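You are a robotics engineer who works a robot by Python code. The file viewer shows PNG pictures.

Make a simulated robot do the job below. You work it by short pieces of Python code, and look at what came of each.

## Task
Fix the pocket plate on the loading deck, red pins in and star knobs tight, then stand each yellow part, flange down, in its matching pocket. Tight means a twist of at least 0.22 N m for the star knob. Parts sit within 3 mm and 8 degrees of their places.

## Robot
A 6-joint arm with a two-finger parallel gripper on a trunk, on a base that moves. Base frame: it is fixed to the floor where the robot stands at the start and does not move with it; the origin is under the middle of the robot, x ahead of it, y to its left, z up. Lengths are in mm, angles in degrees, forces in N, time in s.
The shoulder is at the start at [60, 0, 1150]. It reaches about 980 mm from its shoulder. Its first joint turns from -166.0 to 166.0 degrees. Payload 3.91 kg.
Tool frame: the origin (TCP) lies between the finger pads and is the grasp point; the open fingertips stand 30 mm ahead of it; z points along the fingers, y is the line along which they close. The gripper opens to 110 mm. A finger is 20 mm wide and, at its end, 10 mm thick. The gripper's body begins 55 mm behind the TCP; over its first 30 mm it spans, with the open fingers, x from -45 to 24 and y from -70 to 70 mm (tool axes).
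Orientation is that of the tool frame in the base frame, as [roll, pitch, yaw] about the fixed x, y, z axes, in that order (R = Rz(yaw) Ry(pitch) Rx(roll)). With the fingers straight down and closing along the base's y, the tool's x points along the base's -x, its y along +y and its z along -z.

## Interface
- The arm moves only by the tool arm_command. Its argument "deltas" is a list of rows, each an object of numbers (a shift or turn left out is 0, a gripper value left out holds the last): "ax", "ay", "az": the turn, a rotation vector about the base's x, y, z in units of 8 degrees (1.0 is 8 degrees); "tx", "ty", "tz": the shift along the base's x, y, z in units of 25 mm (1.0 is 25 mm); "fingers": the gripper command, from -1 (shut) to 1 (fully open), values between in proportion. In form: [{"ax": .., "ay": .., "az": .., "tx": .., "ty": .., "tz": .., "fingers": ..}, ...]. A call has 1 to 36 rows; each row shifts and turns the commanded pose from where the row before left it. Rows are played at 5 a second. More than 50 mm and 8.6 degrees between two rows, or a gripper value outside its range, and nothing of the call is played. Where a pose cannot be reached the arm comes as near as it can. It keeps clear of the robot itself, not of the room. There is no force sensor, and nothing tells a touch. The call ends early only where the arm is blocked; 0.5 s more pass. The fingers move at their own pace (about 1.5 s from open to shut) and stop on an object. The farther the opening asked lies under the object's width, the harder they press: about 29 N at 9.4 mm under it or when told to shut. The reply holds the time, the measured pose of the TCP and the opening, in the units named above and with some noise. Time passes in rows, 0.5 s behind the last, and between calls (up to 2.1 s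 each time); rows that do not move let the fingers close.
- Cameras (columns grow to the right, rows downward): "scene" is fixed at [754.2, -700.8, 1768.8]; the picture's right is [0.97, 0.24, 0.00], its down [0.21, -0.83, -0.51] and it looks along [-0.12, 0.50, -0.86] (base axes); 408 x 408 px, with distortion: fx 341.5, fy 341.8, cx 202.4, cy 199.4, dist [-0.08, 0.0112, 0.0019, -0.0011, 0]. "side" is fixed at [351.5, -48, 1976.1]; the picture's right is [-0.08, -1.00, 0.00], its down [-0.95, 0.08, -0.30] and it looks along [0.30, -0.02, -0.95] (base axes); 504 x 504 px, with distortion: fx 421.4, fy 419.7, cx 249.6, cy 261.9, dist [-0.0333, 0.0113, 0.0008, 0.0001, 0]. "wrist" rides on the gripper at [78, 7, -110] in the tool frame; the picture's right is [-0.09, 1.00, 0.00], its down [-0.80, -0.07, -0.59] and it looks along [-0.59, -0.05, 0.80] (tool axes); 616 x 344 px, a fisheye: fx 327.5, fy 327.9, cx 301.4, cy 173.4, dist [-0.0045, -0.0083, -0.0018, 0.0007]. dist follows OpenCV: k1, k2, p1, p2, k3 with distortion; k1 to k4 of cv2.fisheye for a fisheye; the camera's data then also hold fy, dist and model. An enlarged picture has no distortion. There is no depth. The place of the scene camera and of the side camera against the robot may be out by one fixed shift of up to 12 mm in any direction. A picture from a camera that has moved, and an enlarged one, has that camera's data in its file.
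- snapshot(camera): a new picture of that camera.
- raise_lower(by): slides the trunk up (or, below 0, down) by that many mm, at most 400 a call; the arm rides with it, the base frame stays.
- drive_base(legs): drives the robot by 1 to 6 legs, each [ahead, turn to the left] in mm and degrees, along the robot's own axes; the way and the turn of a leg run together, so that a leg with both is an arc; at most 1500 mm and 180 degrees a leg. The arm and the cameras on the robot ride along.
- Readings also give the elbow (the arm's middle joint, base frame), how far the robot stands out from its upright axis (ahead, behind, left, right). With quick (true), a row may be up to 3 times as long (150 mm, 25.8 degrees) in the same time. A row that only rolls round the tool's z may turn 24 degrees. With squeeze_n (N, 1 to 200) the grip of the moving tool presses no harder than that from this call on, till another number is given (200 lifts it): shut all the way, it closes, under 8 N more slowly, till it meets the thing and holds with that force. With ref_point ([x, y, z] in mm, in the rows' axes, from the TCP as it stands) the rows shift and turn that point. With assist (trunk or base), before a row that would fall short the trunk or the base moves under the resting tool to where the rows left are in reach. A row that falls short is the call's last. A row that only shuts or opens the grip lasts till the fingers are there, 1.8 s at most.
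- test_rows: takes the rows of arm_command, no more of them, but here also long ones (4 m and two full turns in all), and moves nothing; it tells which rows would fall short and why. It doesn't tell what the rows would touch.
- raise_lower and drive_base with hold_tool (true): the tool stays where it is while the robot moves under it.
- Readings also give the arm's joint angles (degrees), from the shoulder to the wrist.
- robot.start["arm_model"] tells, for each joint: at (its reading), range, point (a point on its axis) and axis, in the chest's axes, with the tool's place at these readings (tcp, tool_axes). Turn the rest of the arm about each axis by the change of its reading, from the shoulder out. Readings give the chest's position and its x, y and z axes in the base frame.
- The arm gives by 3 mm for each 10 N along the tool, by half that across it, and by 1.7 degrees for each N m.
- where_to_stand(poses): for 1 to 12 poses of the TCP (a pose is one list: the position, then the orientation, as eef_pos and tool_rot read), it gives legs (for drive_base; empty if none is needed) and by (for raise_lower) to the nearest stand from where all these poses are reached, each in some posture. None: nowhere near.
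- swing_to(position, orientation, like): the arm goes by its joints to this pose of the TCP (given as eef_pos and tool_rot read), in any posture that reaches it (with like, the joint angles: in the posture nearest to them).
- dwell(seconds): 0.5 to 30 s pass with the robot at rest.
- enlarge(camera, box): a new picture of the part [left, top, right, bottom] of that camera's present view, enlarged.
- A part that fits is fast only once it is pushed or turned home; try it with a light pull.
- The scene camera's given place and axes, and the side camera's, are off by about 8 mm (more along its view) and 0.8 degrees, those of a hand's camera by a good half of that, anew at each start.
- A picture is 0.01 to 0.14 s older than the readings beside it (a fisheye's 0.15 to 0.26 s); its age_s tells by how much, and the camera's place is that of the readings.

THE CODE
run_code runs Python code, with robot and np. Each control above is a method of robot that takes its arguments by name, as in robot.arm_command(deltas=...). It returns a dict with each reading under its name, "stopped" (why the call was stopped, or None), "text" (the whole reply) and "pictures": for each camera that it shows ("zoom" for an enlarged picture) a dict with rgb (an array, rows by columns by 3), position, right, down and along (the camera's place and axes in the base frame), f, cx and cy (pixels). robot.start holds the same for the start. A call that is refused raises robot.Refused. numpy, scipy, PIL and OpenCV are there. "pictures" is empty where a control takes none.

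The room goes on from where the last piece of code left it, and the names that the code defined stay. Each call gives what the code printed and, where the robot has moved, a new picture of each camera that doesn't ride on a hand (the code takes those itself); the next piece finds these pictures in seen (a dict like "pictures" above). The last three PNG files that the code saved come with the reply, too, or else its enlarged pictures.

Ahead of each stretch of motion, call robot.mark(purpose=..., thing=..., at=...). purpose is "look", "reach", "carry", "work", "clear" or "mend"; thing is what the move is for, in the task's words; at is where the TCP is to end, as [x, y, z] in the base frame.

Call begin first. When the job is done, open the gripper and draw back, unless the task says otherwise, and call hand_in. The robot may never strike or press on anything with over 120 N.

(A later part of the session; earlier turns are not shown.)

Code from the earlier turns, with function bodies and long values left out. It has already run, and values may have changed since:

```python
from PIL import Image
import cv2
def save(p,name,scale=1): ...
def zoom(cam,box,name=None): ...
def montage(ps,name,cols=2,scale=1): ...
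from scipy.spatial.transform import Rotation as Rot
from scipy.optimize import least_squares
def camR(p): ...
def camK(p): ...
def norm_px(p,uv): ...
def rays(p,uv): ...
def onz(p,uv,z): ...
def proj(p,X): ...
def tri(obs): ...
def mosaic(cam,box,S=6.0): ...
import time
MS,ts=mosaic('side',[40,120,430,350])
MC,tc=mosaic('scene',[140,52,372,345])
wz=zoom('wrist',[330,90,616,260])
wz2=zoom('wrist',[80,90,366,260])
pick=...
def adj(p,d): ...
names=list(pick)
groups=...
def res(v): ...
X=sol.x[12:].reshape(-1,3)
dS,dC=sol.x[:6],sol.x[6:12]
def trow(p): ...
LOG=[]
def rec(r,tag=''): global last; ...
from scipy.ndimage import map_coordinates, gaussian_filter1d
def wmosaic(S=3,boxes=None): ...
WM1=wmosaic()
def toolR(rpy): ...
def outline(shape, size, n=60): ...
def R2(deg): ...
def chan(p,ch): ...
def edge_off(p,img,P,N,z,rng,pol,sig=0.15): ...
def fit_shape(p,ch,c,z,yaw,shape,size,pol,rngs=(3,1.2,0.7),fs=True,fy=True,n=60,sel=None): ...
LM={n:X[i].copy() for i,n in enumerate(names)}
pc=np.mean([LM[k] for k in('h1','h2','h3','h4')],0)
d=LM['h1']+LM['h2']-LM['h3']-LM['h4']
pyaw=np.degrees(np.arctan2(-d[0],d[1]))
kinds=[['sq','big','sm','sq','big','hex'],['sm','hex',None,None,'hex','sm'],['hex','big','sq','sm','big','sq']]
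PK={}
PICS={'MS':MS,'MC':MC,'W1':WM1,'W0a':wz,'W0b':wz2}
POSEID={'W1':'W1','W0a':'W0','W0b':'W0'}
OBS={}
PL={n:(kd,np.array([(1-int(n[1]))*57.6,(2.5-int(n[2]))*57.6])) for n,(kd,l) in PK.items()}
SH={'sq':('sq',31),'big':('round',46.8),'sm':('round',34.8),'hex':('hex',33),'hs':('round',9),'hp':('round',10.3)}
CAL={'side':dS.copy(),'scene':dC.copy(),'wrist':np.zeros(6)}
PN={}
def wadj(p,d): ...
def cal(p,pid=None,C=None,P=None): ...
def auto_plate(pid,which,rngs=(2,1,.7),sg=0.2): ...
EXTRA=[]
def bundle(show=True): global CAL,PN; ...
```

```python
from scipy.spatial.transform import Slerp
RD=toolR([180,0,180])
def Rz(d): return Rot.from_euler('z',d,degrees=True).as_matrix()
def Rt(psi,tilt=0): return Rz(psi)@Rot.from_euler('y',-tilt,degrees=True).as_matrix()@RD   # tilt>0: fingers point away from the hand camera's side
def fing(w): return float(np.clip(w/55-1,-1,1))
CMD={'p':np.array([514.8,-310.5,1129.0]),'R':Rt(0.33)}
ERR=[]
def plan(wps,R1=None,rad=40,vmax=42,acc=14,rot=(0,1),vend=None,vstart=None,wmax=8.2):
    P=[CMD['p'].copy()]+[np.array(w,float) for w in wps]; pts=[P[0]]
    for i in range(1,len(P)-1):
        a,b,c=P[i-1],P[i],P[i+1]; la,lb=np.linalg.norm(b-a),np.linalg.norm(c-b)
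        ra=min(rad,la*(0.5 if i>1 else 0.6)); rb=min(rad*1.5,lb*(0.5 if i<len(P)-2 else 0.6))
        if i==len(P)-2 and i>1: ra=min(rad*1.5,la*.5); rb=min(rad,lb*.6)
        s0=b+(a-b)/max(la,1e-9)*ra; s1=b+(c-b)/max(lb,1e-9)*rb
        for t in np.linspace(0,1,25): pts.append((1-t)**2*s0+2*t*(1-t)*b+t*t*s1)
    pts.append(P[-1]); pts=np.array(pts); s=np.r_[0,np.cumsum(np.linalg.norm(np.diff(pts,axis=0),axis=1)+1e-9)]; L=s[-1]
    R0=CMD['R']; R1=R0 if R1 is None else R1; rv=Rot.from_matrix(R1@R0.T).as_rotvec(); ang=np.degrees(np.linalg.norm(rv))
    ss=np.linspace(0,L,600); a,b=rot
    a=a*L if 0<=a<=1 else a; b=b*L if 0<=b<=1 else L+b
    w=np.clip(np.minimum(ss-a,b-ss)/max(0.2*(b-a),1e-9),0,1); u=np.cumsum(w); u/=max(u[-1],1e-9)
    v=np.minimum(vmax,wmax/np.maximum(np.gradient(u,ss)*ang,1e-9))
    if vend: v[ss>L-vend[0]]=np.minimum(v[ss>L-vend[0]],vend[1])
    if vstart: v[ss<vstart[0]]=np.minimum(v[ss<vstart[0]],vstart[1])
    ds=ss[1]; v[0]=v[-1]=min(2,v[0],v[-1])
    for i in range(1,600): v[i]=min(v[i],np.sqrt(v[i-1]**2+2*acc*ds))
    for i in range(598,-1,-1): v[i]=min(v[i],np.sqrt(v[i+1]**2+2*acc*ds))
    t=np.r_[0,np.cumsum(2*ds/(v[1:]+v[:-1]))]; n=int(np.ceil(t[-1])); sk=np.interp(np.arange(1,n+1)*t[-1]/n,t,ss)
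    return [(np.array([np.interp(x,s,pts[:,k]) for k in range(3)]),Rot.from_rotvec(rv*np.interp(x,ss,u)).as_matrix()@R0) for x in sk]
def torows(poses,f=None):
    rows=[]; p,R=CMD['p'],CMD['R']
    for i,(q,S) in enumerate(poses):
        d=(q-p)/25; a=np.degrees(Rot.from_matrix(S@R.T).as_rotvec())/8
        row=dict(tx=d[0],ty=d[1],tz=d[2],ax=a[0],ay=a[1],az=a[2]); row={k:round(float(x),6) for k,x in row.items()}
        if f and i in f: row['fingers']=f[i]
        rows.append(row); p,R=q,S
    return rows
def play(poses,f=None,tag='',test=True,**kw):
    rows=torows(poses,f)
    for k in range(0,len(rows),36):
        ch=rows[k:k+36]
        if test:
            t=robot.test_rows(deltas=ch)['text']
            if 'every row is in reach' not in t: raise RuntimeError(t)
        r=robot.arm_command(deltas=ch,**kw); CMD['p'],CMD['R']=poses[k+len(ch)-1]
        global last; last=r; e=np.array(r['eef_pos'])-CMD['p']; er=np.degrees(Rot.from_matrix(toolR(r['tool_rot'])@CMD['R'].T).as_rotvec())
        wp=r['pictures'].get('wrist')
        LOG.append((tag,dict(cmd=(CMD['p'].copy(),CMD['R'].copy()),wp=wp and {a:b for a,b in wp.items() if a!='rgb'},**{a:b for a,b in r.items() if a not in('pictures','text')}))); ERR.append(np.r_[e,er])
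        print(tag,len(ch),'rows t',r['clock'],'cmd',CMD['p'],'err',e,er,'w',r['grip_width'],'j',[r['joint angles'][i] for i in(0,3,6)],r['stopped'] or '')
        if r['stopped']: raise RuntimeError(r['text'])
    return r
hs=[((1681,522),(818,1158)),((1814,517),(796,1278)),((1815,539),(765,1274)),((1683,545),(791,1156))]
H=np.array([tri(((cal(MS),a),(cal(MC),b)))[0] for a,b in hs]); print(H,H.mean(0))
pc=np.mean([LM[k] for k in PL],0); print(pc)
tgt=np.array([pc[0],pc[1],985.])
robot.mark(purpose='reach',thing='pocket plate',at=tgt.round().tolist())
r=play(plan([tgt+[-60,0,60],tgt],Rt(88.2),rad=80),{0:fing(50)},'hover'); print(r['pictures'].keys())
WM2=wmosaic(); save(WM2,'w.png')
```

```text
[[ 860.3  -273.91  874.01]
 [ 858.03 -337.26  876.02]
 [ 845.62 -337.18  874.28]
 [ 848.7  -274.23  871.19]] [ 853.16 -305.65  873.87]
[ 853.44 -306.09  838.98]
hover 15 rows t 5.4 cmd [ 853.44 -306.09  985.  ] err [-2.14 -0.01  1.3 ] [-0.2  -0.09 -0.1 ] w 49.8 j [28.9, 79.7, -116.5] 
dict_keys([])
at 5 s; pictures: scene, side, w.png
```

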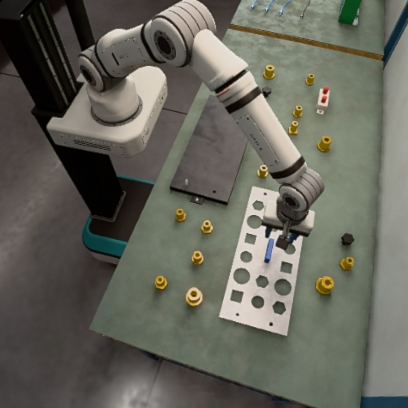

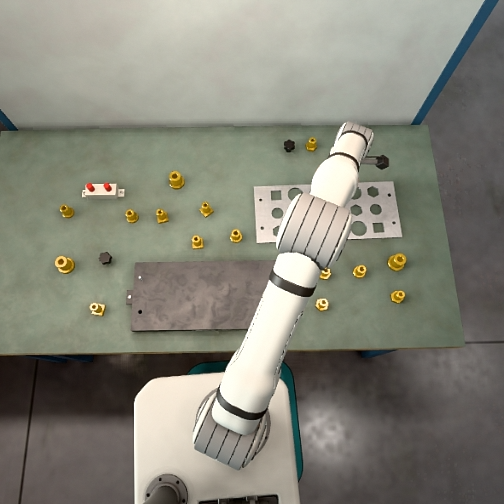

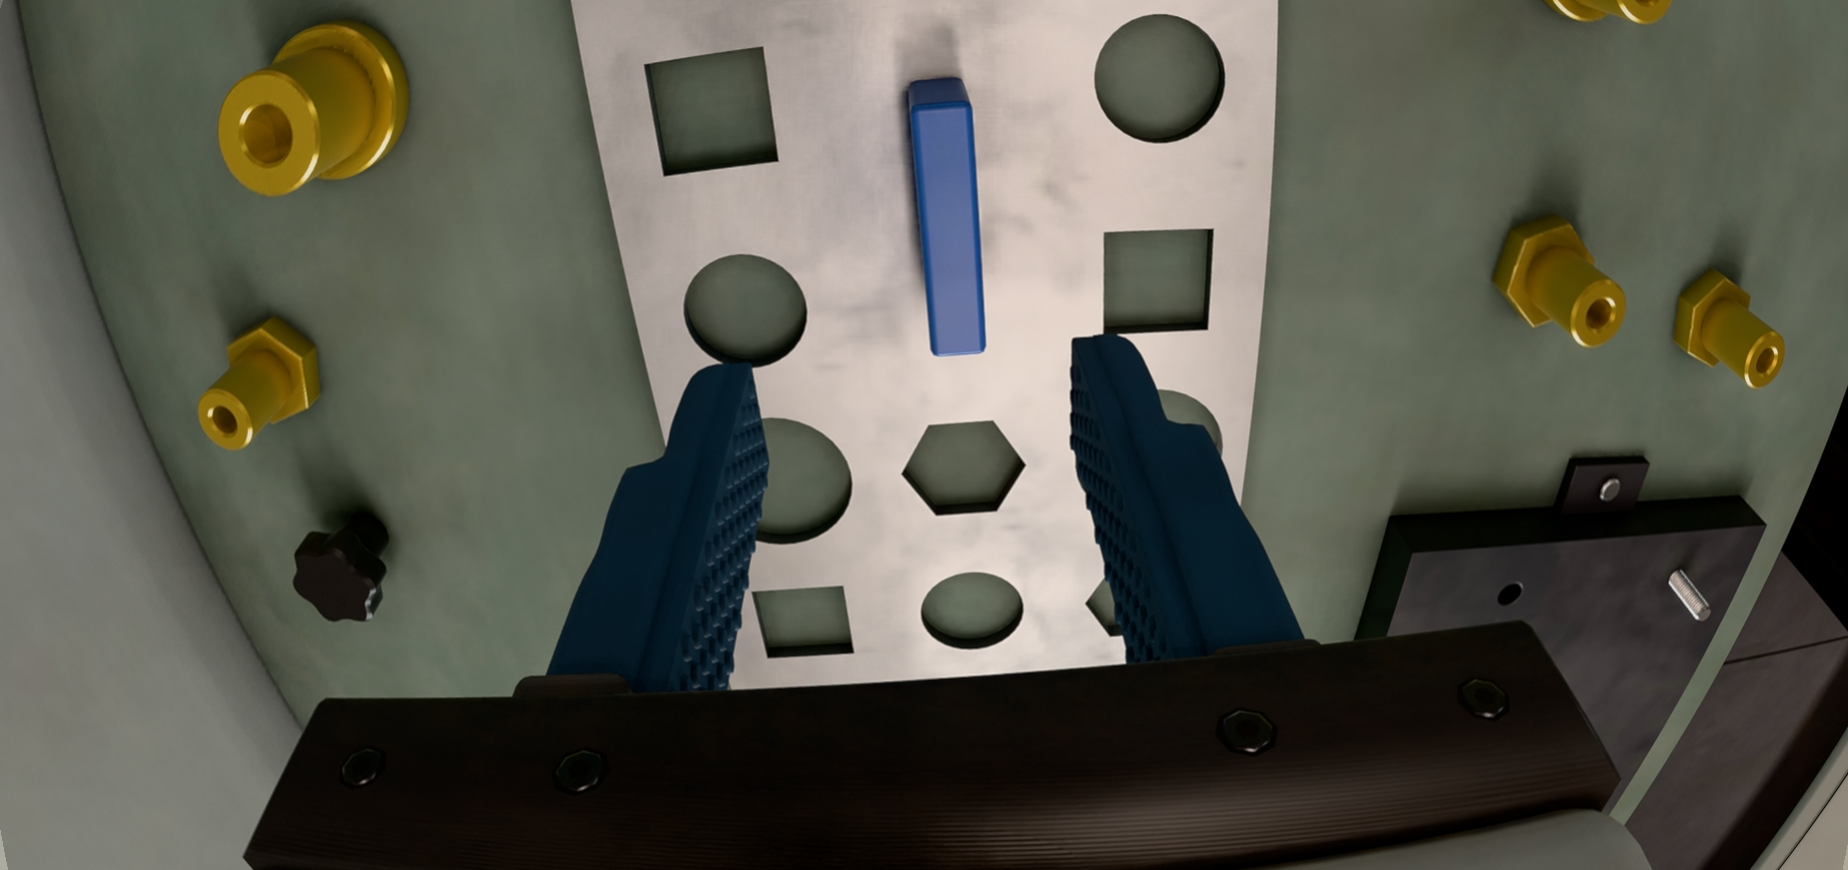

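```python
PICS['W2']=WM2; POSEID['W2']='W2'
for n,uv in dict(bigR2=(266,133.5),hexD=(224,419.5),hexA=(1599.5,314),hexB=(1765.5,359.5),boltR=(1610.5,489),dhR=(1510,594),dFR=(1412,552),dNR=(1766,523.5),studR=(1703.5,613.5)).items(): OBS['W2',n]=(np.array(uv,float),0.8)
bundle(False); auto_plate('W2',['k03','k23','k02','k22','k11','k10','k00'],sg=0.3); bundle()
print(np.linalg.norm(LM['h1']-LM['h4']),np.linalg.norm(LM['studL']-LM['studR']),np.linalg.norm(LM['h2']-LM['h3']),np.linalg.norm(LM['dhL']-LM['dhR']))
R=toolR(last['tool_rot']); print(R.T@(WM2['position']-np.array(last['eef_pos'])), (camR(WM2)@R).ravel()*100)
q=cal(WM2,'W2'); T=np.array([[x,y,30] for y in(-24.9,24.9) for x in(10,-10)]); print(proj(q,np.array(last['eef_pos'])+T@R.T))
G2=zoom('scene',[245,195,313,263]); G2['cam']='scene'; uv=proj(cal(G2),np.array(last['eef_pos'])+T@R.T); print(uv)
im=cv2.resize(G2['rgb'],None,fx=3,fy=3,interpolation=cv2.INTER_CUBIC)
for u in uv: cv2.circle(im,tuple(((u+.5)*3-.5).round().astype(int)),3,(255,0,0),-1)
Image.fromarray(im).save('g.png')
```

```text
side [-1.98  7.7   2.63 -0.18  0.02  0.06] [1.7  1.42 3.63 0.04 0.06 0.19]
scene [-2.59 -4.08 -0.37 -0.78 -0.1   0.25] [2.17 2.27 3.23 0.04 0.05 0.19]
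wrist [-6.61 -3.79 -2.38  0.28  0.35  0.07] [1.26 2.04 2.21 0.08 0.12 0.16]
W0 [ 0.45  0.14 -0.02 -0.04 -0.11 -0.16]
W1 [-0.59 -0.16  0.14  0.04  0.1   0.06]
W2 [ 0.16 -0.   -0.13 -0.03  0.03  0.11]
MS 54 med 0.21 worst smR 1.3
MC 54 med 0.27 worst pin2 1.79
W1 22 med 0.54 worst sqB 3.26
W0a 8 med 0.65 worst studR 1.62
W2 16 med 0.36 worst hexB 1.15
h1 [ 897.07 -119.32  843.53] [1.08 1.01 3.17]
h4 [ 794.04 -502.    843.52] [1.49 1.63 3.17]
dhL [583.48 233.37 859.29] [1.34 1.43 3.15]
dhR [ 649.72 -156.99  859.29] [0.59 0.63 3.15]
studL [673.56 227.64 883.09] [1.33 1.4  3.11]
studR [ 559.67 -151.38  883.1 ] [0.68 0.71 3.11]
396.30849815045406 395.7518336145639 396.45171147142474 395.9402615863813
[  77.17    6.97 -110.74] [ -9.05  99.59  -0.04 -80.17  -7.31 -59.32 -59.08  -5.33  80.51]
[[ 780.73  381.13]
 [ 798.45  483.31]
 [1088.53  357.64]
 [1087.07  461.81]]
[[246.69 278.42]
 [253.82 237.95]
 [133.54 249.41]
 [141.84 209.57]]
at 5 s; pictures: g.png
```

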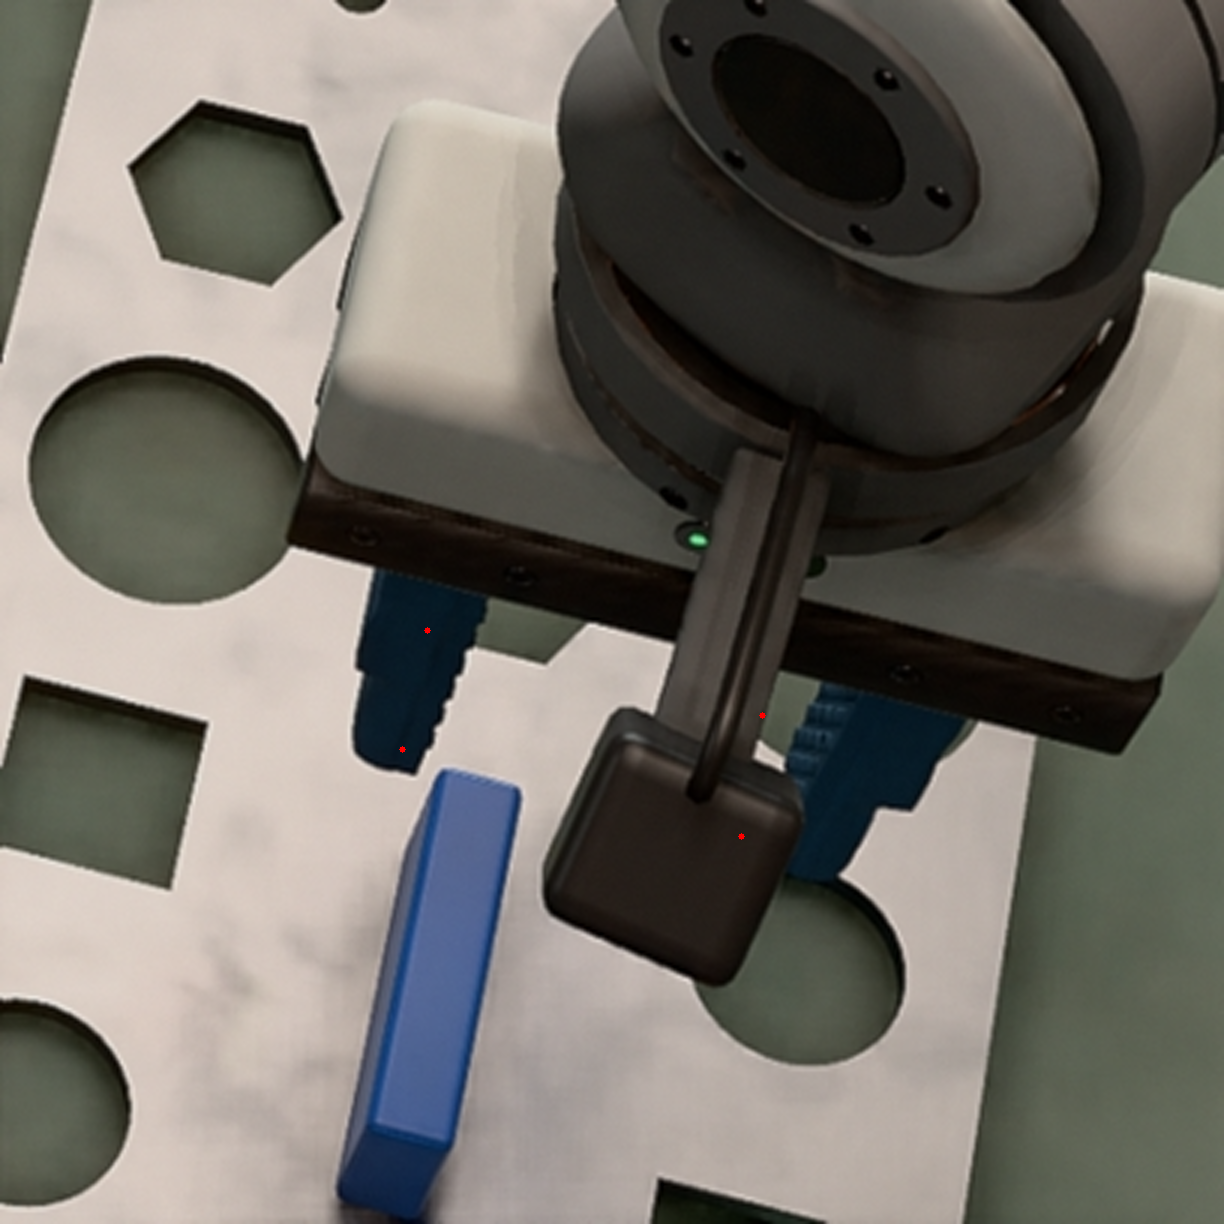

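```python
r0=last; r=rec(robot.dwell(seconds=0.5),'dwell'); w=robot.snapshot(camera='wrist')['pictures']['wrist']
print(r0['eef_pos'],r0['tool_rot'],r0['chest position'],r0['chest axes'],r0['joint angles']); print(r['eef_pos'],r['tool_rot'],r['chest position'],r['chest axes'],r['joint angles'])
print(WM2['position'],WM2['along']*1000,w['position'],w['along']*1000)
R=toolR(r['tool_rot']); print(R.T@(w['position']-np.array(r['eef_pos'])), (camR(w)@R).ravel()*100)
def crop(p,box,k):
    l,t,r_,b=box; return cv2.resize(p['rgb'][t:b,l:r_],None,fx=k,fy=k,interpolation=cv2.INTER_CUBIC)
def gam(im,g=0.55): return (255*(im/255.)**g).astype(np.uint8)
montage([gam(crop(WM2,(680,340,830,490),3)),gam(crop(WM2,(1020,320,1170,470),3)),gam(crop(WM1,(500,360,650,510),3)),gam(crop(WM1,(1200,310,1350,460),3))],'g.png',2)
```

```text
dwell t 5.9 pos [851.4, -306.2, 986.3] rot [-179.9, -0.2, -91.9] w 49.8 j [28.9, 48.1, 0.0, 79.7, -0.2, 52.0, -116.5] stop None
[851.3, -306.1, 986.3] [-179.9, -0.2, -91.9] [231.1, -0.4, 1150.1] [[1.0, 0.005, -0.0002], [-0.005, 1.0, -0.0001], [0.0002, 0.0001, 1.0]] [28.9, 48.1, 0.0, 79.7, -0.2, 52.0, -116.5]
[851.4, -306.2, 986.3] [-179.9, -0.2, -91.9] [231.2, -0.5, 1150.1] [[1.0, 0.005, -0.0002], [-0.005, 1.0, 0.0], [0.0002, 0.0, 1.0]] [28.9, 48.1, 0.0, 79.7, -0.2, 52.0, -116.5]
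[ 841.6 -382.6 1097.3] [  74.2  585.8 -807. ] [ 841.6 -382.6 1097.2] [  75.   585.8 -807. ]
[  77.07    7.07 -110.64] [ -9.12  99.58   0.01 -80.16  -7.33 -59.33 -59.08  -5.41  80.5 ]
at 6 s; pictures: scene, side, g.png
```

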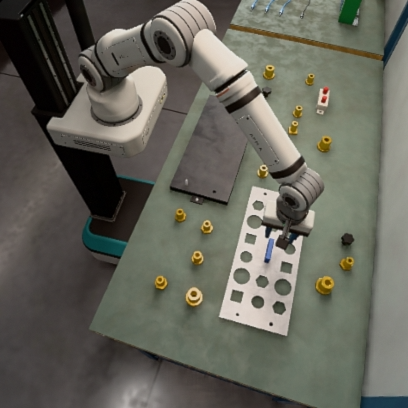

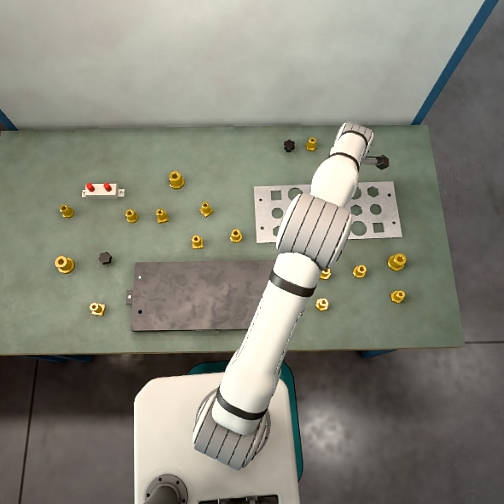

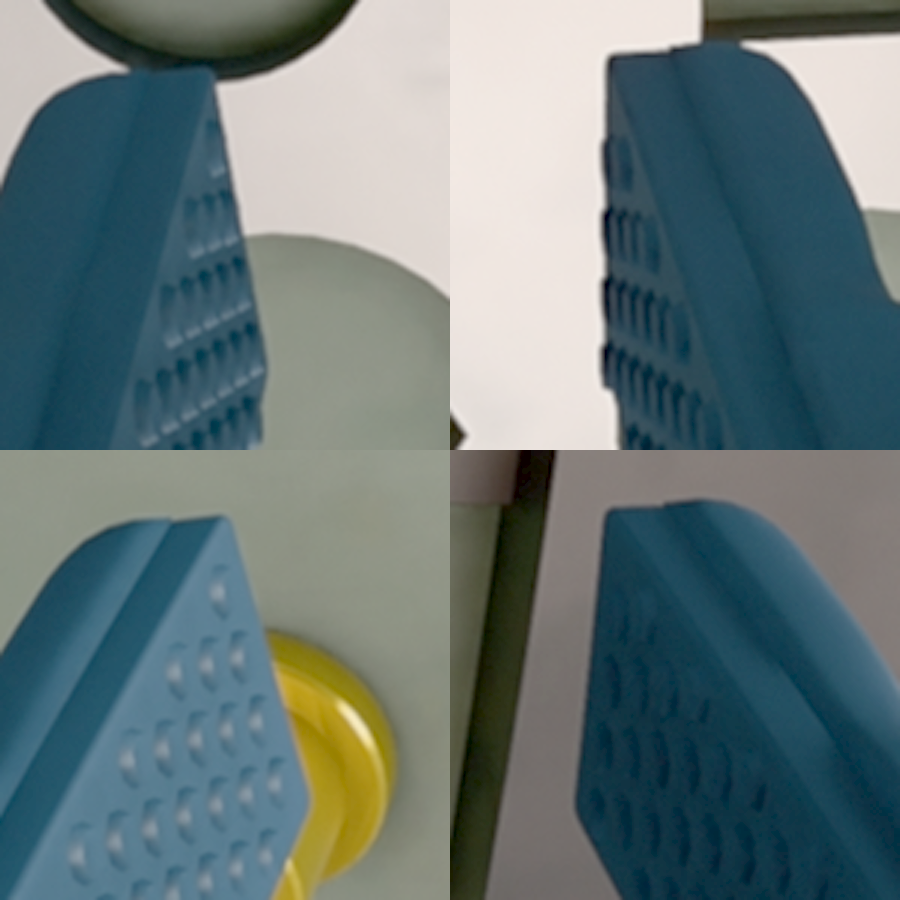

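```python
def pose(p,R): return (np.array(p,float),R)
STOP={'W0':dict(p=np.array(robot.start['eef_pos']),R=toolR(robot.start['tool_rot']),cam=robot.start['pictures']['wrist'],w=110.),
      'W1':dict(p=WM1['eef'],R=toolR(WM1['rot']),cam=WM1,w=110.),'W2':dict(p=WM2['eef'],R=toolR(WM2['rot']),cam=WM2,w=49.8)}
MREP_t=np.mean([s['R'].T@(s['cam']['position']-s['p']) for s in STOP.values()],0)
MREP_R=Rot.from_matrix([camR(s['cam'])@s['R'] for s in STOP.values()]).mean().as_matrix()
def from_cam(c):
    R=camR(c).T@MREP_R; return np.asarray(c['position'])-R@MREP_t,R
def stop_mean(s):
    p2,R2_=from_cam(s['cam']); return (s['p']+p2)/2,Rot.from_matrix([s['R'],R2_]).mean().as_matrix()
for s in STOP.values(): s['m']=stop_mean(s)
def rv(d): return Rot.from_rotvec(np.radians(d)).as_matrix()
def toolpose(k,P=None):
    P=PN if P is None else P; p,R=STOP[k]['m']; d=P.get(k,np.zeros(6)); return p+d[:3],rv(d[3:])@R
def wcam(pic,p,R,C=None):
    d=(C or CAL)['wrist']; q=dict(pic); q['position']=p+R@(MREP_t+d[:3]); q['right'],q['down'],q['along']=MREP_R@rv(d[3:]).T@R.T; return q
def cal(p,pid=None,C=None,P=None):
    C=C or CAL
    if p['cam']!='wrist': return adj(p,C[p['cam']])
    if pid is None: return wcam(p,*stop_mean(dict(p=p['eef'],R=toolR(p['rot']),cam=p)),C)
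    return wcam(p,*toolpose(POSEID[pid],P),C)
TP0=np.array([10,0.3,30, 24,58,-61,30, 24,68,-55.]); TPS=np.array([.7,.7,.4, 1,5,5,5, .7,3,1]); TP=TP0.copy()
def tpt(n,w,T):
    sg=1 if n[-1]=='+' else -1
    return np.array({'A':[T[0],sg*(w/2+T[1]),T[2]],'B':[-T[0],sg*(w/2+T[1]),T[2]],'S':[T[3],sg*T[4],T[5]],'s':[T[3],sg*T[6],T[5]],'C':[T[7],sg*T[8],T[9]]}[n[0]])
PICS['G2']=G2
TOBS=[('W2','W2',n,np.array(u,float),s) for n,u,s in [('A-',(750.7,362.3),1),('B-',(768.7,463.7),1),('A+',(1072.3,338),1),('B+',(1072.5,444),2),('S+',(1484,698),3),('s+',(1246,731),3),('s-',(581,771),3),('S-',(362,768),3),('C+',(1523,621),3),('C-',(326,699),3)]]
TOBS+=[('W1','W1',n,np.array(u,float),1) for n,u in [('A-',(576,381)),('B-',(603.7,478)),('A+',(1252.3,329.3)),('B+',(1241.3,429))]]
TOBS+=[('G2','W2',n,np.array(u,float)/3-1/3,0.8) for n,u in [('A+',(416,774)),('S+',(363,535)),('s+',(517,574)),('s-',(905,674)),('S-',(1067,714)),('C+',(288,543)),('C-',(1120,753))]]
def hub(e): return np.sign(e)*np.sqrt(2*(np.sqrt(1+(e/1.5)**2)-1))*1.5
def bundle(show=True):
    global CAL,PN,TP
    ln=sorted({n for _,n in OBS}); pids=sorted(STOP); o1=18+6*len(pids); o0=o1+len(TP)
    by={}
    for (p,n),(uv,sg) in OBS.items(): by.setdefault(p,[]).append((ln.index(n),uv,sg))
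    by={p:(np.array([a[0] for a in v]),np.array([a[1] for a in v]),np.array([a[2] for a in v])) for p,v in by.items()}
    gi=[[ln.index(n) for n in g if n in ln] for g in groups]
    def un(v): return {'side':v[:6],'scene':v[6:12],'wrist':v[12:18]},{k:v[18+6*i:24+6*i] for i,k in enumerate(pids)},v[o1:o0],v[o0:].reshape(-1,3)
    def tres(C,P,T,cams):
        out=[]; tp={k:toolpose(k,P) for k in {o[1] for o in TOBS}}
        for pid,k,n,uv,sg in TOBS: out.append((proj(cams[pid],tp[k][0]+tp[k][1]@tpt(n,STOP[k]['w'],T))[0]-uv)/sg)
        return np.array(out)
    allp=set(by)|{o[0] for o in TOBS}
    def res(v):
        C,P,T,X=un(v); r=[]; cams={p:cal(PICS[p],p,C,P) for p in allp}
        for p,(ix,uv,sg) in by.items(): r.append(hub(((proj(cams[p],X[ix])-uv)/sg[:,None]).ravel()))
        r+=[hub(tres(C,P,T,cams).ravel()),(T-TP0)/TPS,v[:3]/8,v[3:6]/0.6,v[6:9]/8,v[9:12]/0.6,v[12:15]/4,v[15:18]/0.4]
        for k in pids: r+=[P[k][:3]/0.5,P[k][3:]/0.1]
        for g in gi: r.append((X[g,2]-X[g,2].mean())/0.04)
        for fn in EXTRA: r.append(np.atleast_1d(fn(C,P,dict(zip(ln,X)))))
        return np.concatenate(r)
    v=np.concatenate([CAL['side'],CAL['scene'],CAL['wrist']]+[PN.get(k,np.zeros(6)) for k in pids]+[TP]+[LM[n] for n in ln])
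    s=least_squares(res,v,method='lm',max_nfev=12*len(v)); CAL,PN,TP,X=un(s.x); LM.update(dict(zip(ln,X)))
    cov=np.linalg.inv(s.jac.T@s.jac); sd=np.sqrt(np.diag(cov))
    if show:
        for i,k in enumerate(CAL): print(k,CAL[k],sd[6*i:6*i+6])
        for k in PN: print(k,PN[k])
        print('TP',TP); cams={p:cal(PICS[p],p) for p in allp}; print('tool res',np.linalg.norm(tres(CAL,PN,TP,cams),axis=1))
        for p,(ix,uv,sg) in by.items():
            e=np.linalg.norm(proj(cams[p],X[ix])-uv,axis=1); print(p,len(e),'med',np.median(e).round(2),'worst',ln[ix[e.argmax()]],e.max().round(2))
        for n in('h1','h4','dhL','dhR','studL','studR'):
            if n in ln: i=ln.index(n); print(n,LM[n],sd[o0+3*i:o0+3*i+3])
CAL['wrist']=np.zeros(6); PN={}
t0=time.time(); bundle(); print(time.time()-t0)
print(np.linalg.norm(LM['h1']-LM['h4']),np.linalg.norm(LM['studL']-LM['studR']),np.linalg.norm(LM['h2']-LM['h3']),np.linalg.norm(LM['dhL']-LM['dhR']))
print(toolpose('W2')[0],CMD['p'])
```

```text
side [ 1.74  7.19 -6.49 -0.16  0.06  0.1 ] [1.21 1.   1.71 0.04 0.05 0.07]
scene [-4.1   3.34 -7.99 -0.75 -0.11  0.28] [0.92 0.84 1.37 0.04 0.04 0.07]
wrist [ 1.47 -2.68  0.51 -0.33  0.26 -0.19] [0.31 0.16 0.56 0.05 0.07 0.06]
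W0 [ 0.7  -0.09  0.05 -0.09 -0.14 -0.21]
W1 [-1.48 -0.24 -0.53  0.07  0.19  0.06]
W2 [ 0.79  0.29  0.54 -0.02  0.06  0.07]
TP [  9.69   0.93  30.1   23.62  45.75 -64.39  25.1   22.9   54.57 -55.69]
tool res [0.78 0.51 0.4  1.54 0.15 0.27 0.28 0.21 0.26 0.49 0.98 0.32 0.57 1.18 1.67 0.43 0.96 0.69 0.31 0.64 0.6 ]
MS 54 med 0.22 worst bigR1 1.28
MC 54 med 0.3 worst pin2 1.75
W1 22 med 0.65 worst sqB 3.47
W0a 8 med 0.85 worst dNR 1.25
W2 16 med 0.35 worst hexD 1.26
h1 [ 893.73 -118.2   847.08] [0.59 0.59 0.75]
h4 [ 792.11 -496.51  847.08] [0.52 0.52 0.75]
dhL [583.6  230.29 862.7 ] [0.78 1.   0.75]
dhR [ 649.31 -155.62  862.7 ] [0.44 0.47 0.75]
studL [672.66 224.65 886.22] [0.8  0.99 0.77]
studR [ 560.31 -150.12  886.23] [0.48 0.51 0.77]
22.94290041923523
391.7211259177147 391.24931851053526 391.82916085831243 391.4662632539844
[ 852.11 -306.    986.77] [ 853.44 -306.09  985.  ]
at 6 s; pictures: none, as the robot has not moved
```

```python
TP0=np.array([10,0.5,30, 24,46,-64,25, 23,55,-55.])
def plate_pose():
    A=np.array([PL[k][1] for k in PL]); B=np.array([LM[k][:2] for k in PL]); a=A-A.mean(0); b=B-B.mean(0)
    th=np.arctan2((a[:,0]*b[:,1]-a[:,1]*b[:,0]).sum(),(a*b).sum()); sc=np.sqrt((b*b).sum()/(a*a).sum())
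    return np.r_[B.mean(0),LM['h1'][2]],np.degrees(th),sc
pc,pyaw,psc=plate_pose(); print(pc,pyaw,psc)
H=np.array([tri(((cal(MS),a),(cal(MC),b)))[0] for a,b in hs]); print(H.mean(0))
CMD['p']=np.array([851.9,-306.1,986.5]); CMD['R']=Rt(88.15)
tgt=np.array([pc[0],pc[1],pc[2]+37])
robot.mark(purpose='reach',thing='pocket plate',at=tgt.round().tolist())
ps=plan([tgt+[0,0,45],tgt],Rt(90+pyaw),rad=25,vmax=30,rot=(0,.6),vend=(20,10))
r=play(ps+[ps[-1]],{0:fing(36),len(ps):-1},'grasp')
w=robot.snapshot(camera='wrist')['pictures']['wrist']; save(w,'w.png',2)
```

```text
[ 842.91 -307.32  847.08] -1.8470225266487386 1.0003568342644982
[ 842.63 -306.93  881.31]
grasp 8 rows t 8.6 cmd [ 842.91 -307.32  884.08] err [-0.41  1.72 -0.58] [-0.2   0.01 -0.05] w 13.8 j [29.2, 81.2, -116.8]
at 9 s; pictures: scene, side, w.png
```

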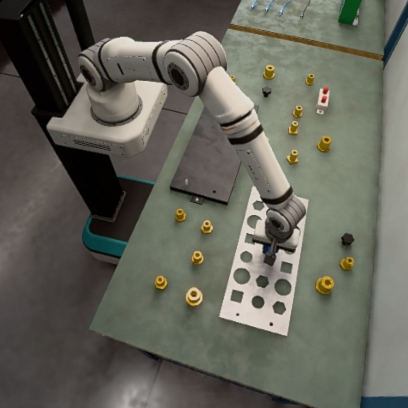

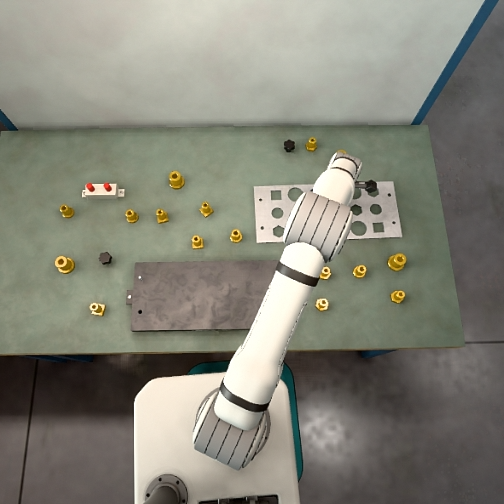

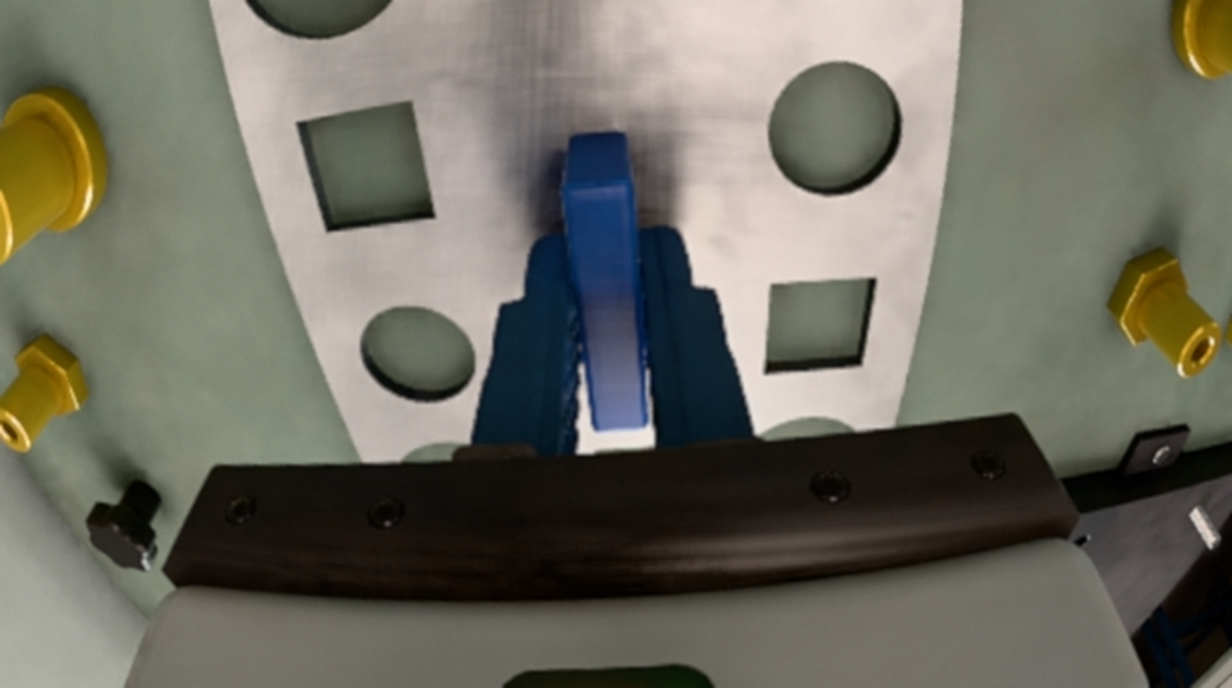

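```python
WM3=wmosaic(); PICS['W3']=WM3; POSEID['W3']='W3'
def add_stop(k,pic):
    STOP[k]=dict(p=pic['eef'],R=toolR(pic['rot']),cam=pic,w=last['grip_width'],cmd=(CMD['p'].copy(),CMD['R'].copy())); STOP[k]['m']=stop_mean(STOP[k]); PICS[k]=pic; POSEID[k]=k
add_stop('W3',WM3)
def zoom_at(cam,X,half=None):
    base=robot.start['pictures'][cam]; W=base['rgb'].shape[1]; t=int(np.ceil(W/6)) if half is None else 2*half
    u=proj(adj(base,CAL[cam]),X)[0]; l=int(np.clip(round(u[0]-t/2),0,W-t)); tp=int(np.clip(round(u[1]-t/2),0,W-t))
    p=zoom(cam,[l,tp,l+t,tp+t]); p['cam']=cam; return p
for n in('h1','h2','h3','h4'):
    for cam in('side','scene'):
        p=zoom_at(cam,LM[n]); f=fit_shape(cal(p),'r',LM[n],LM[n][2],0,*SH[PL[n][0]],+1,rngs=(2,1,.7))
        print(n,cam,f and (f['c']-LM[n][:2],round(f['size'],2),f['inl']))
q=cal(WM3,'W3')
for n in('k03','k23','k02','k22'):
    f=fit_shape(q,'r',LM[n],LM[n][2],pyaw,*SH[PL[n][0]],+1,rngs=(3,1,.7)); print(n,f['c']-LM[n][:2],f['size'],f['yaw'],f['inl'])
print(STOP['W3']['p'],from_cam(WM3)[0],CMD['p'])
```

```text
h1 side (array([ 0.34, -0.09]), np.float64(9.03), 1.0)
h1 scene (array([0.57, 0.85]), np.float64(5.6), 0.3)
h2 side (array([0.41, 0.01]), np.float64(10.39), 1.0)
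h2 scene (array([0.7 , 0.68]), np.float64(10.24), 0.4)
h3 side (array([0.38, 0.1 ]), np.float64(10.39), 1.0)
h3 scene (array([0.28, 0.06]), np.float64(10.33), 1.0)
h4 side (array([0.31, 0.05]), np.float64(9.05), 1.0)
h4 scene (array([0.2, 0.1]), np.float64(8.89), 1.0)
k03 [-0.16 -1.33] 31.062243508991447 -1.8513762337367081 1.0
k23 [ 0.03 -1.37] 34.82712815493178 -1.8470225266487386 1.0
k02 [-0.17 -1.42] 34.82544990234918 -1.8470225266487386 1.0
k22 [ 0.03 -1.48] 30.98677601485967 -1.8503061174031796 1.0
[ 842.5 -305.6  883.5] [ 842.99 -308.38  883.3 ] [ 842.91 -307.32  884.08]
at 9 s; pictures: 124_zoom.png, 125_zoom.png, 126_zoom.png
```

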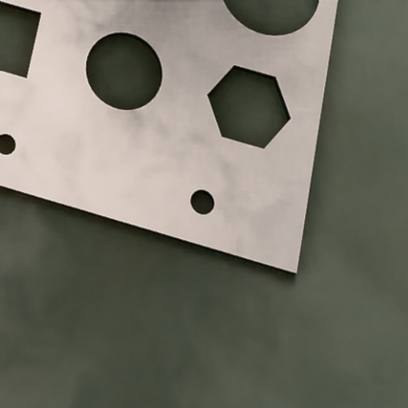

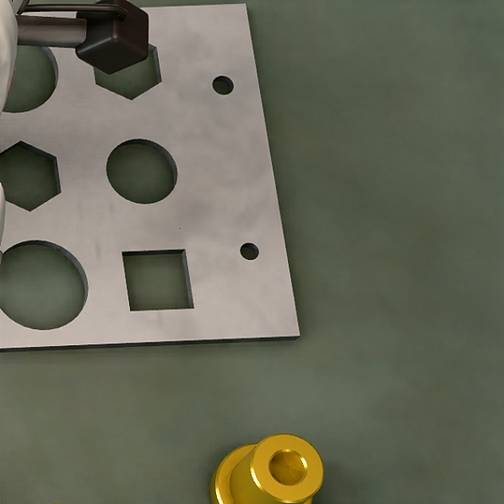

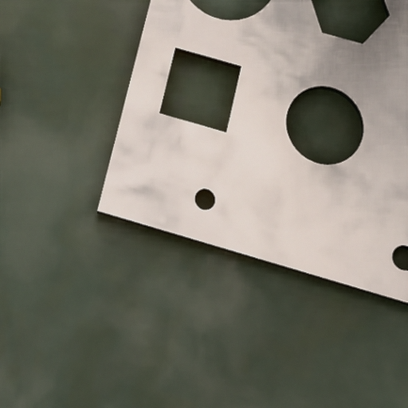

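```python
for n in('k03','k23','k02','k22'):
    f=fit_shape(q,'r',LM[n],LM[n][2],pyaw,*SH[PL[n][0]],+1,rngs=(3,1,.7)); OBS['W3',n]=(proj(q,[[*(f['c']-[.17,.05]),LM[n][2]]])[0],0.5)
def show_marks(p,q,pts,name,k=1,rad=2):
    im=p['rgb'].copy()
    if k!=1: im=cv2.resize(im,None,fx=k,fy=k,interpolation=cv2.INTER_CUBIC)
    for u in proj(q,pts): 
        if np.all(np.abs(u)<1e4): cv2.circle(im,tuple((((u+.5)*k-.5)*16).round().astype(int)),rad*16,(255,0,0),-1,cv2.LINE_AA,4)
    if name: Image.fromarray(im).save(name)
    return im
ns=['hexD','hexA','boltR','studR']; U=proj(q,[LM[n] for n in ns]); print(U)
im=show_marks(WM3,q,[LM[n] for n in ns],None,1,1)
im=np.pad(im,((50,50),(50,50),(0,0)))
montage([cv2.resize(im[int(u[1]):int(u[1])+100,int(u[0]):int(u[0])+100],None,fx=4,fy=4,interpolation=cv2.INTER_CUBIC) for u in U],'g.png',4)
```

```text
[[  14.17  651.54]
 [1799.74  534.63]
 [1740.64  687.6 ]
 [1820.63  820.66]]
at 9 s; pictures: g.png
```

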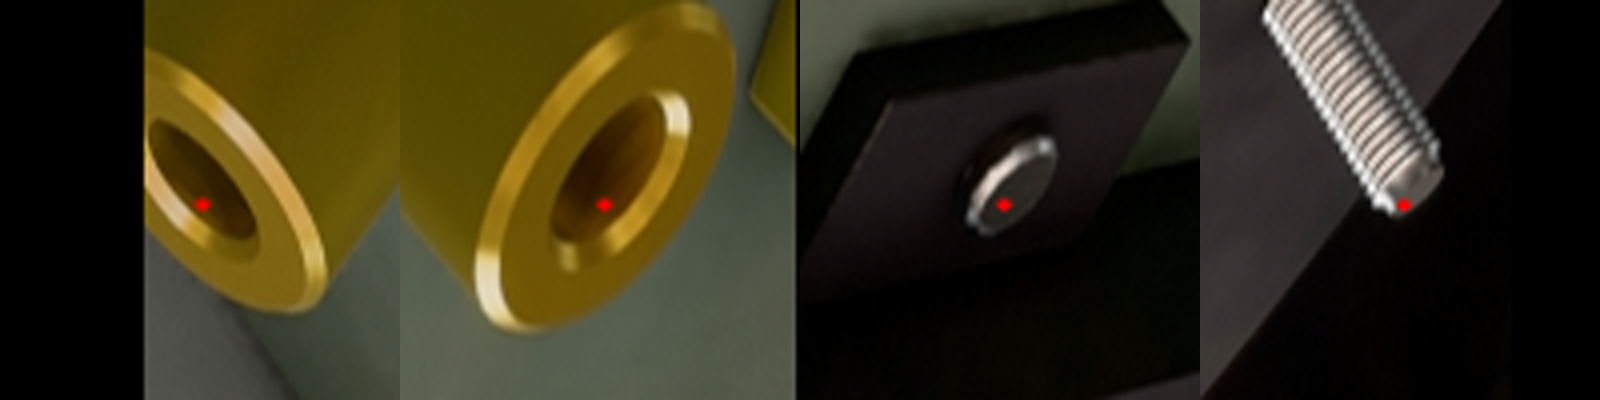

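```python
for n,u,d in zip(ns,U,[(-.7,-4.2),(3.7,-6),(3.7,-4.2),(3.7,-3.7)]): OBS['W3',n]=(u+d,1.0)
bundle()
for k in STOP: 
    p,R=toolpose(k); print(k,p,'eef',STOP[k]['p']-p,'cam',from_cam(STOP[k]['cam'])[0]-p,np.degrees(Rot.from_matrix(STOP[k]['R']@R.T).as_rotvec()),np.degrees(Rot.from_matrix(from_cam(STOP[k]['cam'])[1]@R.T).as_rotvec()))
pc,pyaw,psc=plate_pose(); print(pc,pyaw,psc)
def fit2d(A,B):
    A=np.array(A);B=np.array(B);a=A-A.mean(0);b=B-B.mean(0); th=np.degrees(np.arctan2((a[:,0]*b[:,1]-a[:,1]*b[:,0]).sum(),(a*b).sum()))
    t=B.mean(0)-R2(th)@A.mean(0); return t,th,A@R2(th).T+t-B
loc={k:R2(pyaw).T@(LM[k][:2]-pc[:2]) for k in PL}; print([loc[k] for k in('h1','h2','h3','h4')])
dc,dyaw,e=fit2d([loc[k] for k in('h1','h2','h3','h4')],[LM[k][:2] for k in('studL','dhL','dhR','studR')]); print(dc,dyaw,e)
p3,R3=toolpose('W3'); print('plate in tool',R3.T@(pc+[.17,.05,0]-p3),np.degrees(Rot.from_matrix(R3@Rt(90+pyaw).T).as_rotvec()))
```

```text
side [ 1.71  7.09 -7.16 -0.17  0.05  0.07] [1.19 0.96 1.58 0.04 0.05 0.07]
scene [-4.1   3.21 -8.21 -0.76 -0.1   0.26] [0.86 0.76 1.3  0.04 0.04 0.07]
wrist [ 1.27 -2.6   0.66 -0.32  0.28 -0.16] [0.3  0.15 0.55 0.04 0.07 0.06]
W0 [ 0.69 -0.12  0.05 -0.08 -0.15 -0.21]
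W1 [-1.54 -0.43 -0.59  0.07  0.18  0.06]
W2 [ 0.74 -0.25  0.46 -0.02  0.08  0.08]
W3 [ 0.12  0.75  0.14  0.01 -0.05 -0.07]
TP [  9.66   0.86  30.04  23.49  45.71 -64.26  25.09  22.68  54.55 -55.5 ]
tool res [0.74 0.7  0.48 1.63 0.18 0.17 0.41 0.16 0.32 0.43 1.09 0.26 0.57 1.05 1.54 0.38 1.05 0.71 0.39 0.55 0.57]
MS 54 med 0.21 worst bigR1 1.27
MC 54 med 0.3 worst pin2 1.76
W1 22 med 0.71 worst sqB 3.52
W0a 8 med 0.9 worst dNR 1.21
W2 16 med 0.31 worst hexD 1.33
W3 8 med 0.23 worst boltR 0.65
h1 [ 893.74 -118.71  846.83] [0.45 0.49 0.64]
h4 [ 792.   -496.89  846.83] [0.41 0.44 0.64]
dhL [583.81 229.79 862.48] [0.71 0.85 0.65]
dhR [ 649.35 -156.    862.47] [0.38 0.41 0.65]
studL [672.84 224.12 885.99] [0.72 0.85 0.67]
studR [ 560.35 -150.49  886.  ] [0.44 0.45 0.67]
W0 [ 281.83 -311.79 1129.73] eef [-0.93  0.49 -0.53] cam [-0.45 -0.26  0.43] [0.09 0.13 0.15] [0.07 0.17 0.27]
W1 [ 513.71 -311.22 1127.9 ] eef [1.59 0.02 1.  ] cam [1.48 0.83 0.17] [-0.07 -0.14 -0.04] [-0.07 -0.23 -0.09]
W2 [ 852.07 -306.54  986.7 ] eef [-0.77  0.44 -0.4 ] cam [-0.71  0.06 -0.52] [ 0.04 -0.1  -0.04] [-0.   -0.07 -0.12]
W3 [ 842.86 -306.24  883.54] eef [-0.36  0.64 -0.04] cam [ 0.13 -2.14 -0.24] [-0.03  0.1   0.02] [ 0.01 -0.01  0.12]
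[ 842.86 -307.76  846.83] -1.8693926757251331 1.0001544513716911
[array([ 44.69, 190.61]), array([-44.7 , 190.64]), array([  44.75, -190.77]), array([ -44.66, -190.69])]
[616.57  36.91] -3.541603067294926 [[ 0.11  0.27]
 [-0.08  0.16]
 [ 0.1  -0.26]
 [-0.14 -0.17]]
plate in tool [ 1.36 -0.15 36.71] [-0.17 -0.1  -0.05]
at 9 s; pictures: none, as the robot has not moved
```

```python
tgt=np.array([dc[0]-0.1,dc[1]+0.6,941.])
robot.mark(purpose='carry',thing='pocket plate',at=[dc[0].round(),dc[1].round(),904])
p=CMD['p']; ps=plan([[p[0],p[1],966],[tgt[0],tgt[1],966],tgt],Rt(90+dyaw),rad=25,vmax=34,acc=8,rot=(.2,.85),vstart=(10,8))
r=play(ps,None,'carry')
Zs={}
for n,h in(('studL','h1'),('dhL','h2'),('dhR','h3'),('studR','h4')):
    for cam in('side','scene'): Zs[h,cam]=zoom_at(cam,np.r_[LM[n][:2],900])
montage([Zs[h,c] for c in('side','scene') for h in('h1','h2','h3','h4')],'g.png',4,0.8)
w=robot.snapshot(camera='wrist')['pictures']['wrist']; save(w,'w.png',1.5)
```

```text
carry 19 rows t 12.8 cmd [616.47  37.51 941.  ] err [-0.07  1.19 -3.  ] [-0.11 -0.19  0.24] w 13.8 j [-6.6, 141.2, -79.3]
at 13 s; pictures: scene, side, g.png, w.png
```

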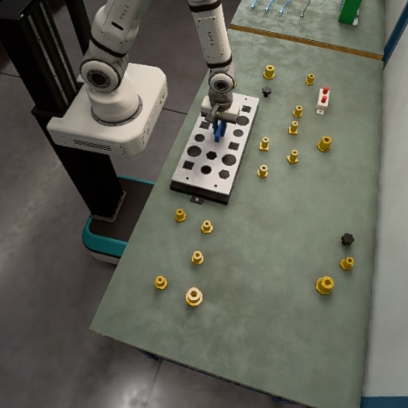

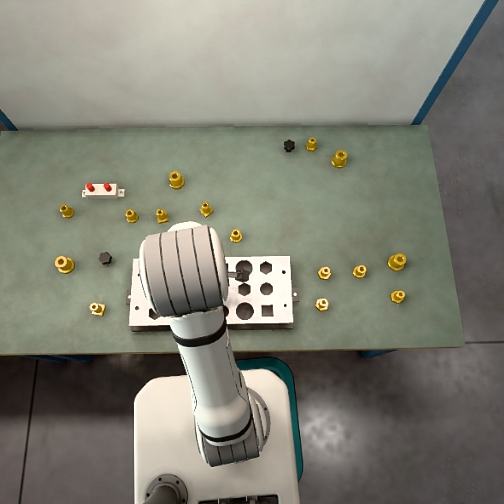

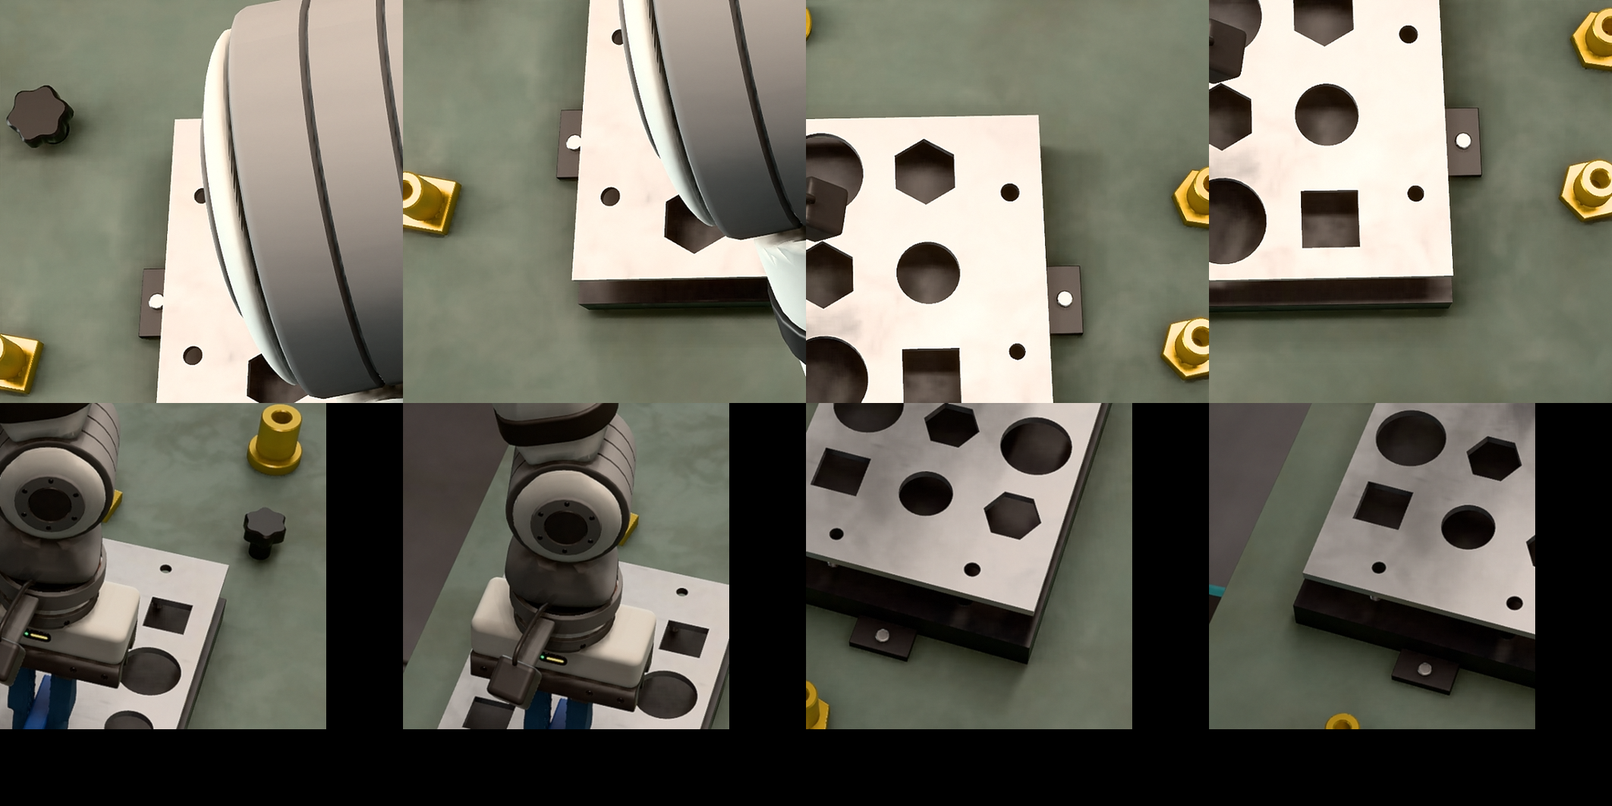

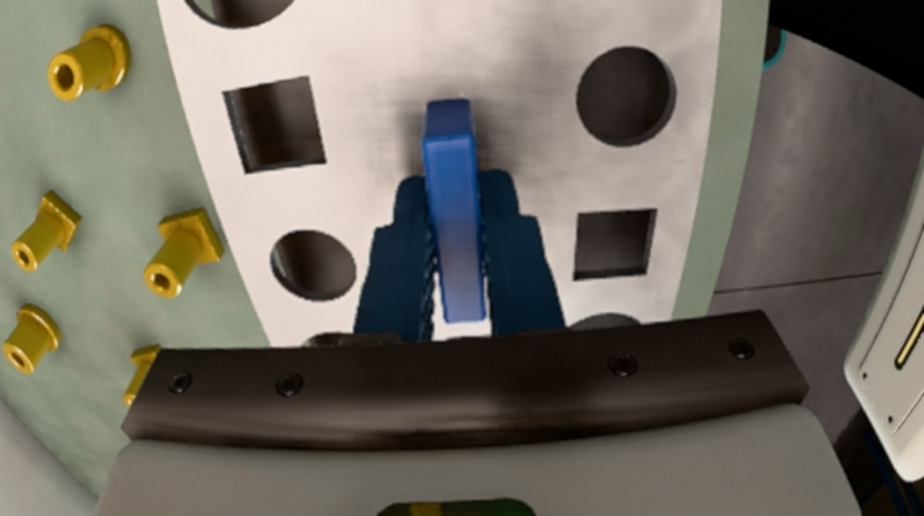

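```python
def plate_X(v,keys): return v[:3]+np.array([[*loc[k],0] for k in keys])@(Rz(v[5])@rv([v[3],v[4],0])).T
def meas_plate(pics,v,keys=None,verbose=True):
    keys=keys or list(PL); v=np.array(v,float)
    for it,rng in enumerate([(3,1.5,.7),(1,.7)]):
        ob=[]
        for p in pics:
            chan(p,'r'); q=cal(p); h,w=p['rgb'].shape[:2]
            for k,Xk in zip(keys,plate_X(v,keys)):
                u=proj(q,Xk)[0]
                if not(15<u[0]<w-15 and 15<u[1]<h-15): continue
                sh=SH[PL[k][0]]; f=fit_shape(q,'r',Xk,Xk[2],v[5],*sh,+1,rngs=rng if k[0]=='k' else tuple(min(x,2) for x in rng))
                if f and f['inl']>0.85 and abs(f['size']-sh[1])<0.45: ob.append((q,k,f['uv']))
        s=least_squares(lambda x:np.concatenate([proj(q,plate_X(x,[k]))[0]-uv for q,k,uv in ob]+[x[3:5]/5]),v,loss='soft_l1',f_scale=0.4); v=s.x
    if verbose: print([(q['cam'][:2],k) for q,k,_ in ob],'rms px',np.sqrt(np.mean(s.fun**2)).round(2))
    return v
def plate_report(v):
    print('plate',v)
    Xh=plate_X(v,['h1','h2','h3','h4'])
    for x,n in zip(Xh,('studL','dhL','dhR','studR')): print(n,'hole-target',x[:2]-LM[n][:2],'z',x[2].round(2))
vp=meas_plate(list(Zs.values()),[dc[0],dc[1],901,0,0,dyaw]); plate_report(vp); print(dc,dyaw)
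```

```text
[('si', 'h2'), ('sc', 'k00'), ('sc', 'h1'), ('si', 'h2'), ('sc', 'k00'), ('sc', 'h1'), ('si', 'k05'), ('si', 'k15'), ('si', 'h3'), ('si', 'h4'), ('sc', 'k04'), ('sc', 'k05'), ('sc', 'k14'), ('sc', 'k15'), ('sc', 'k25'), ('sc', 'h3'), ('sc', 'h4'), ('si', 'k15'), ('si', 'k25'), ('si', 'h3'), ('si', 'h4'), ('sc', 'k14'), ('sc', 'k15'), ('sc', 'k24'), ('sc', 'k25'), ('sc', 'h3'), ('sc', 'h4')] rms px 0.18
plate [619.59  35.38 901.11   0.04  -0.27  -3.32]
studL hole-target [ 2.42 -1.04] z 901.45
dhL hole-target [ 2.21 -1.5 ] z 901.03
dhR hole-target [ 3.85 -1.66] z 901.19
studR hole-target [ 3.59 -1.91] z 900.77
[616.57  36.91] -3.541603067294926
at 13 s; pictures: none, as the robot has not moved
```

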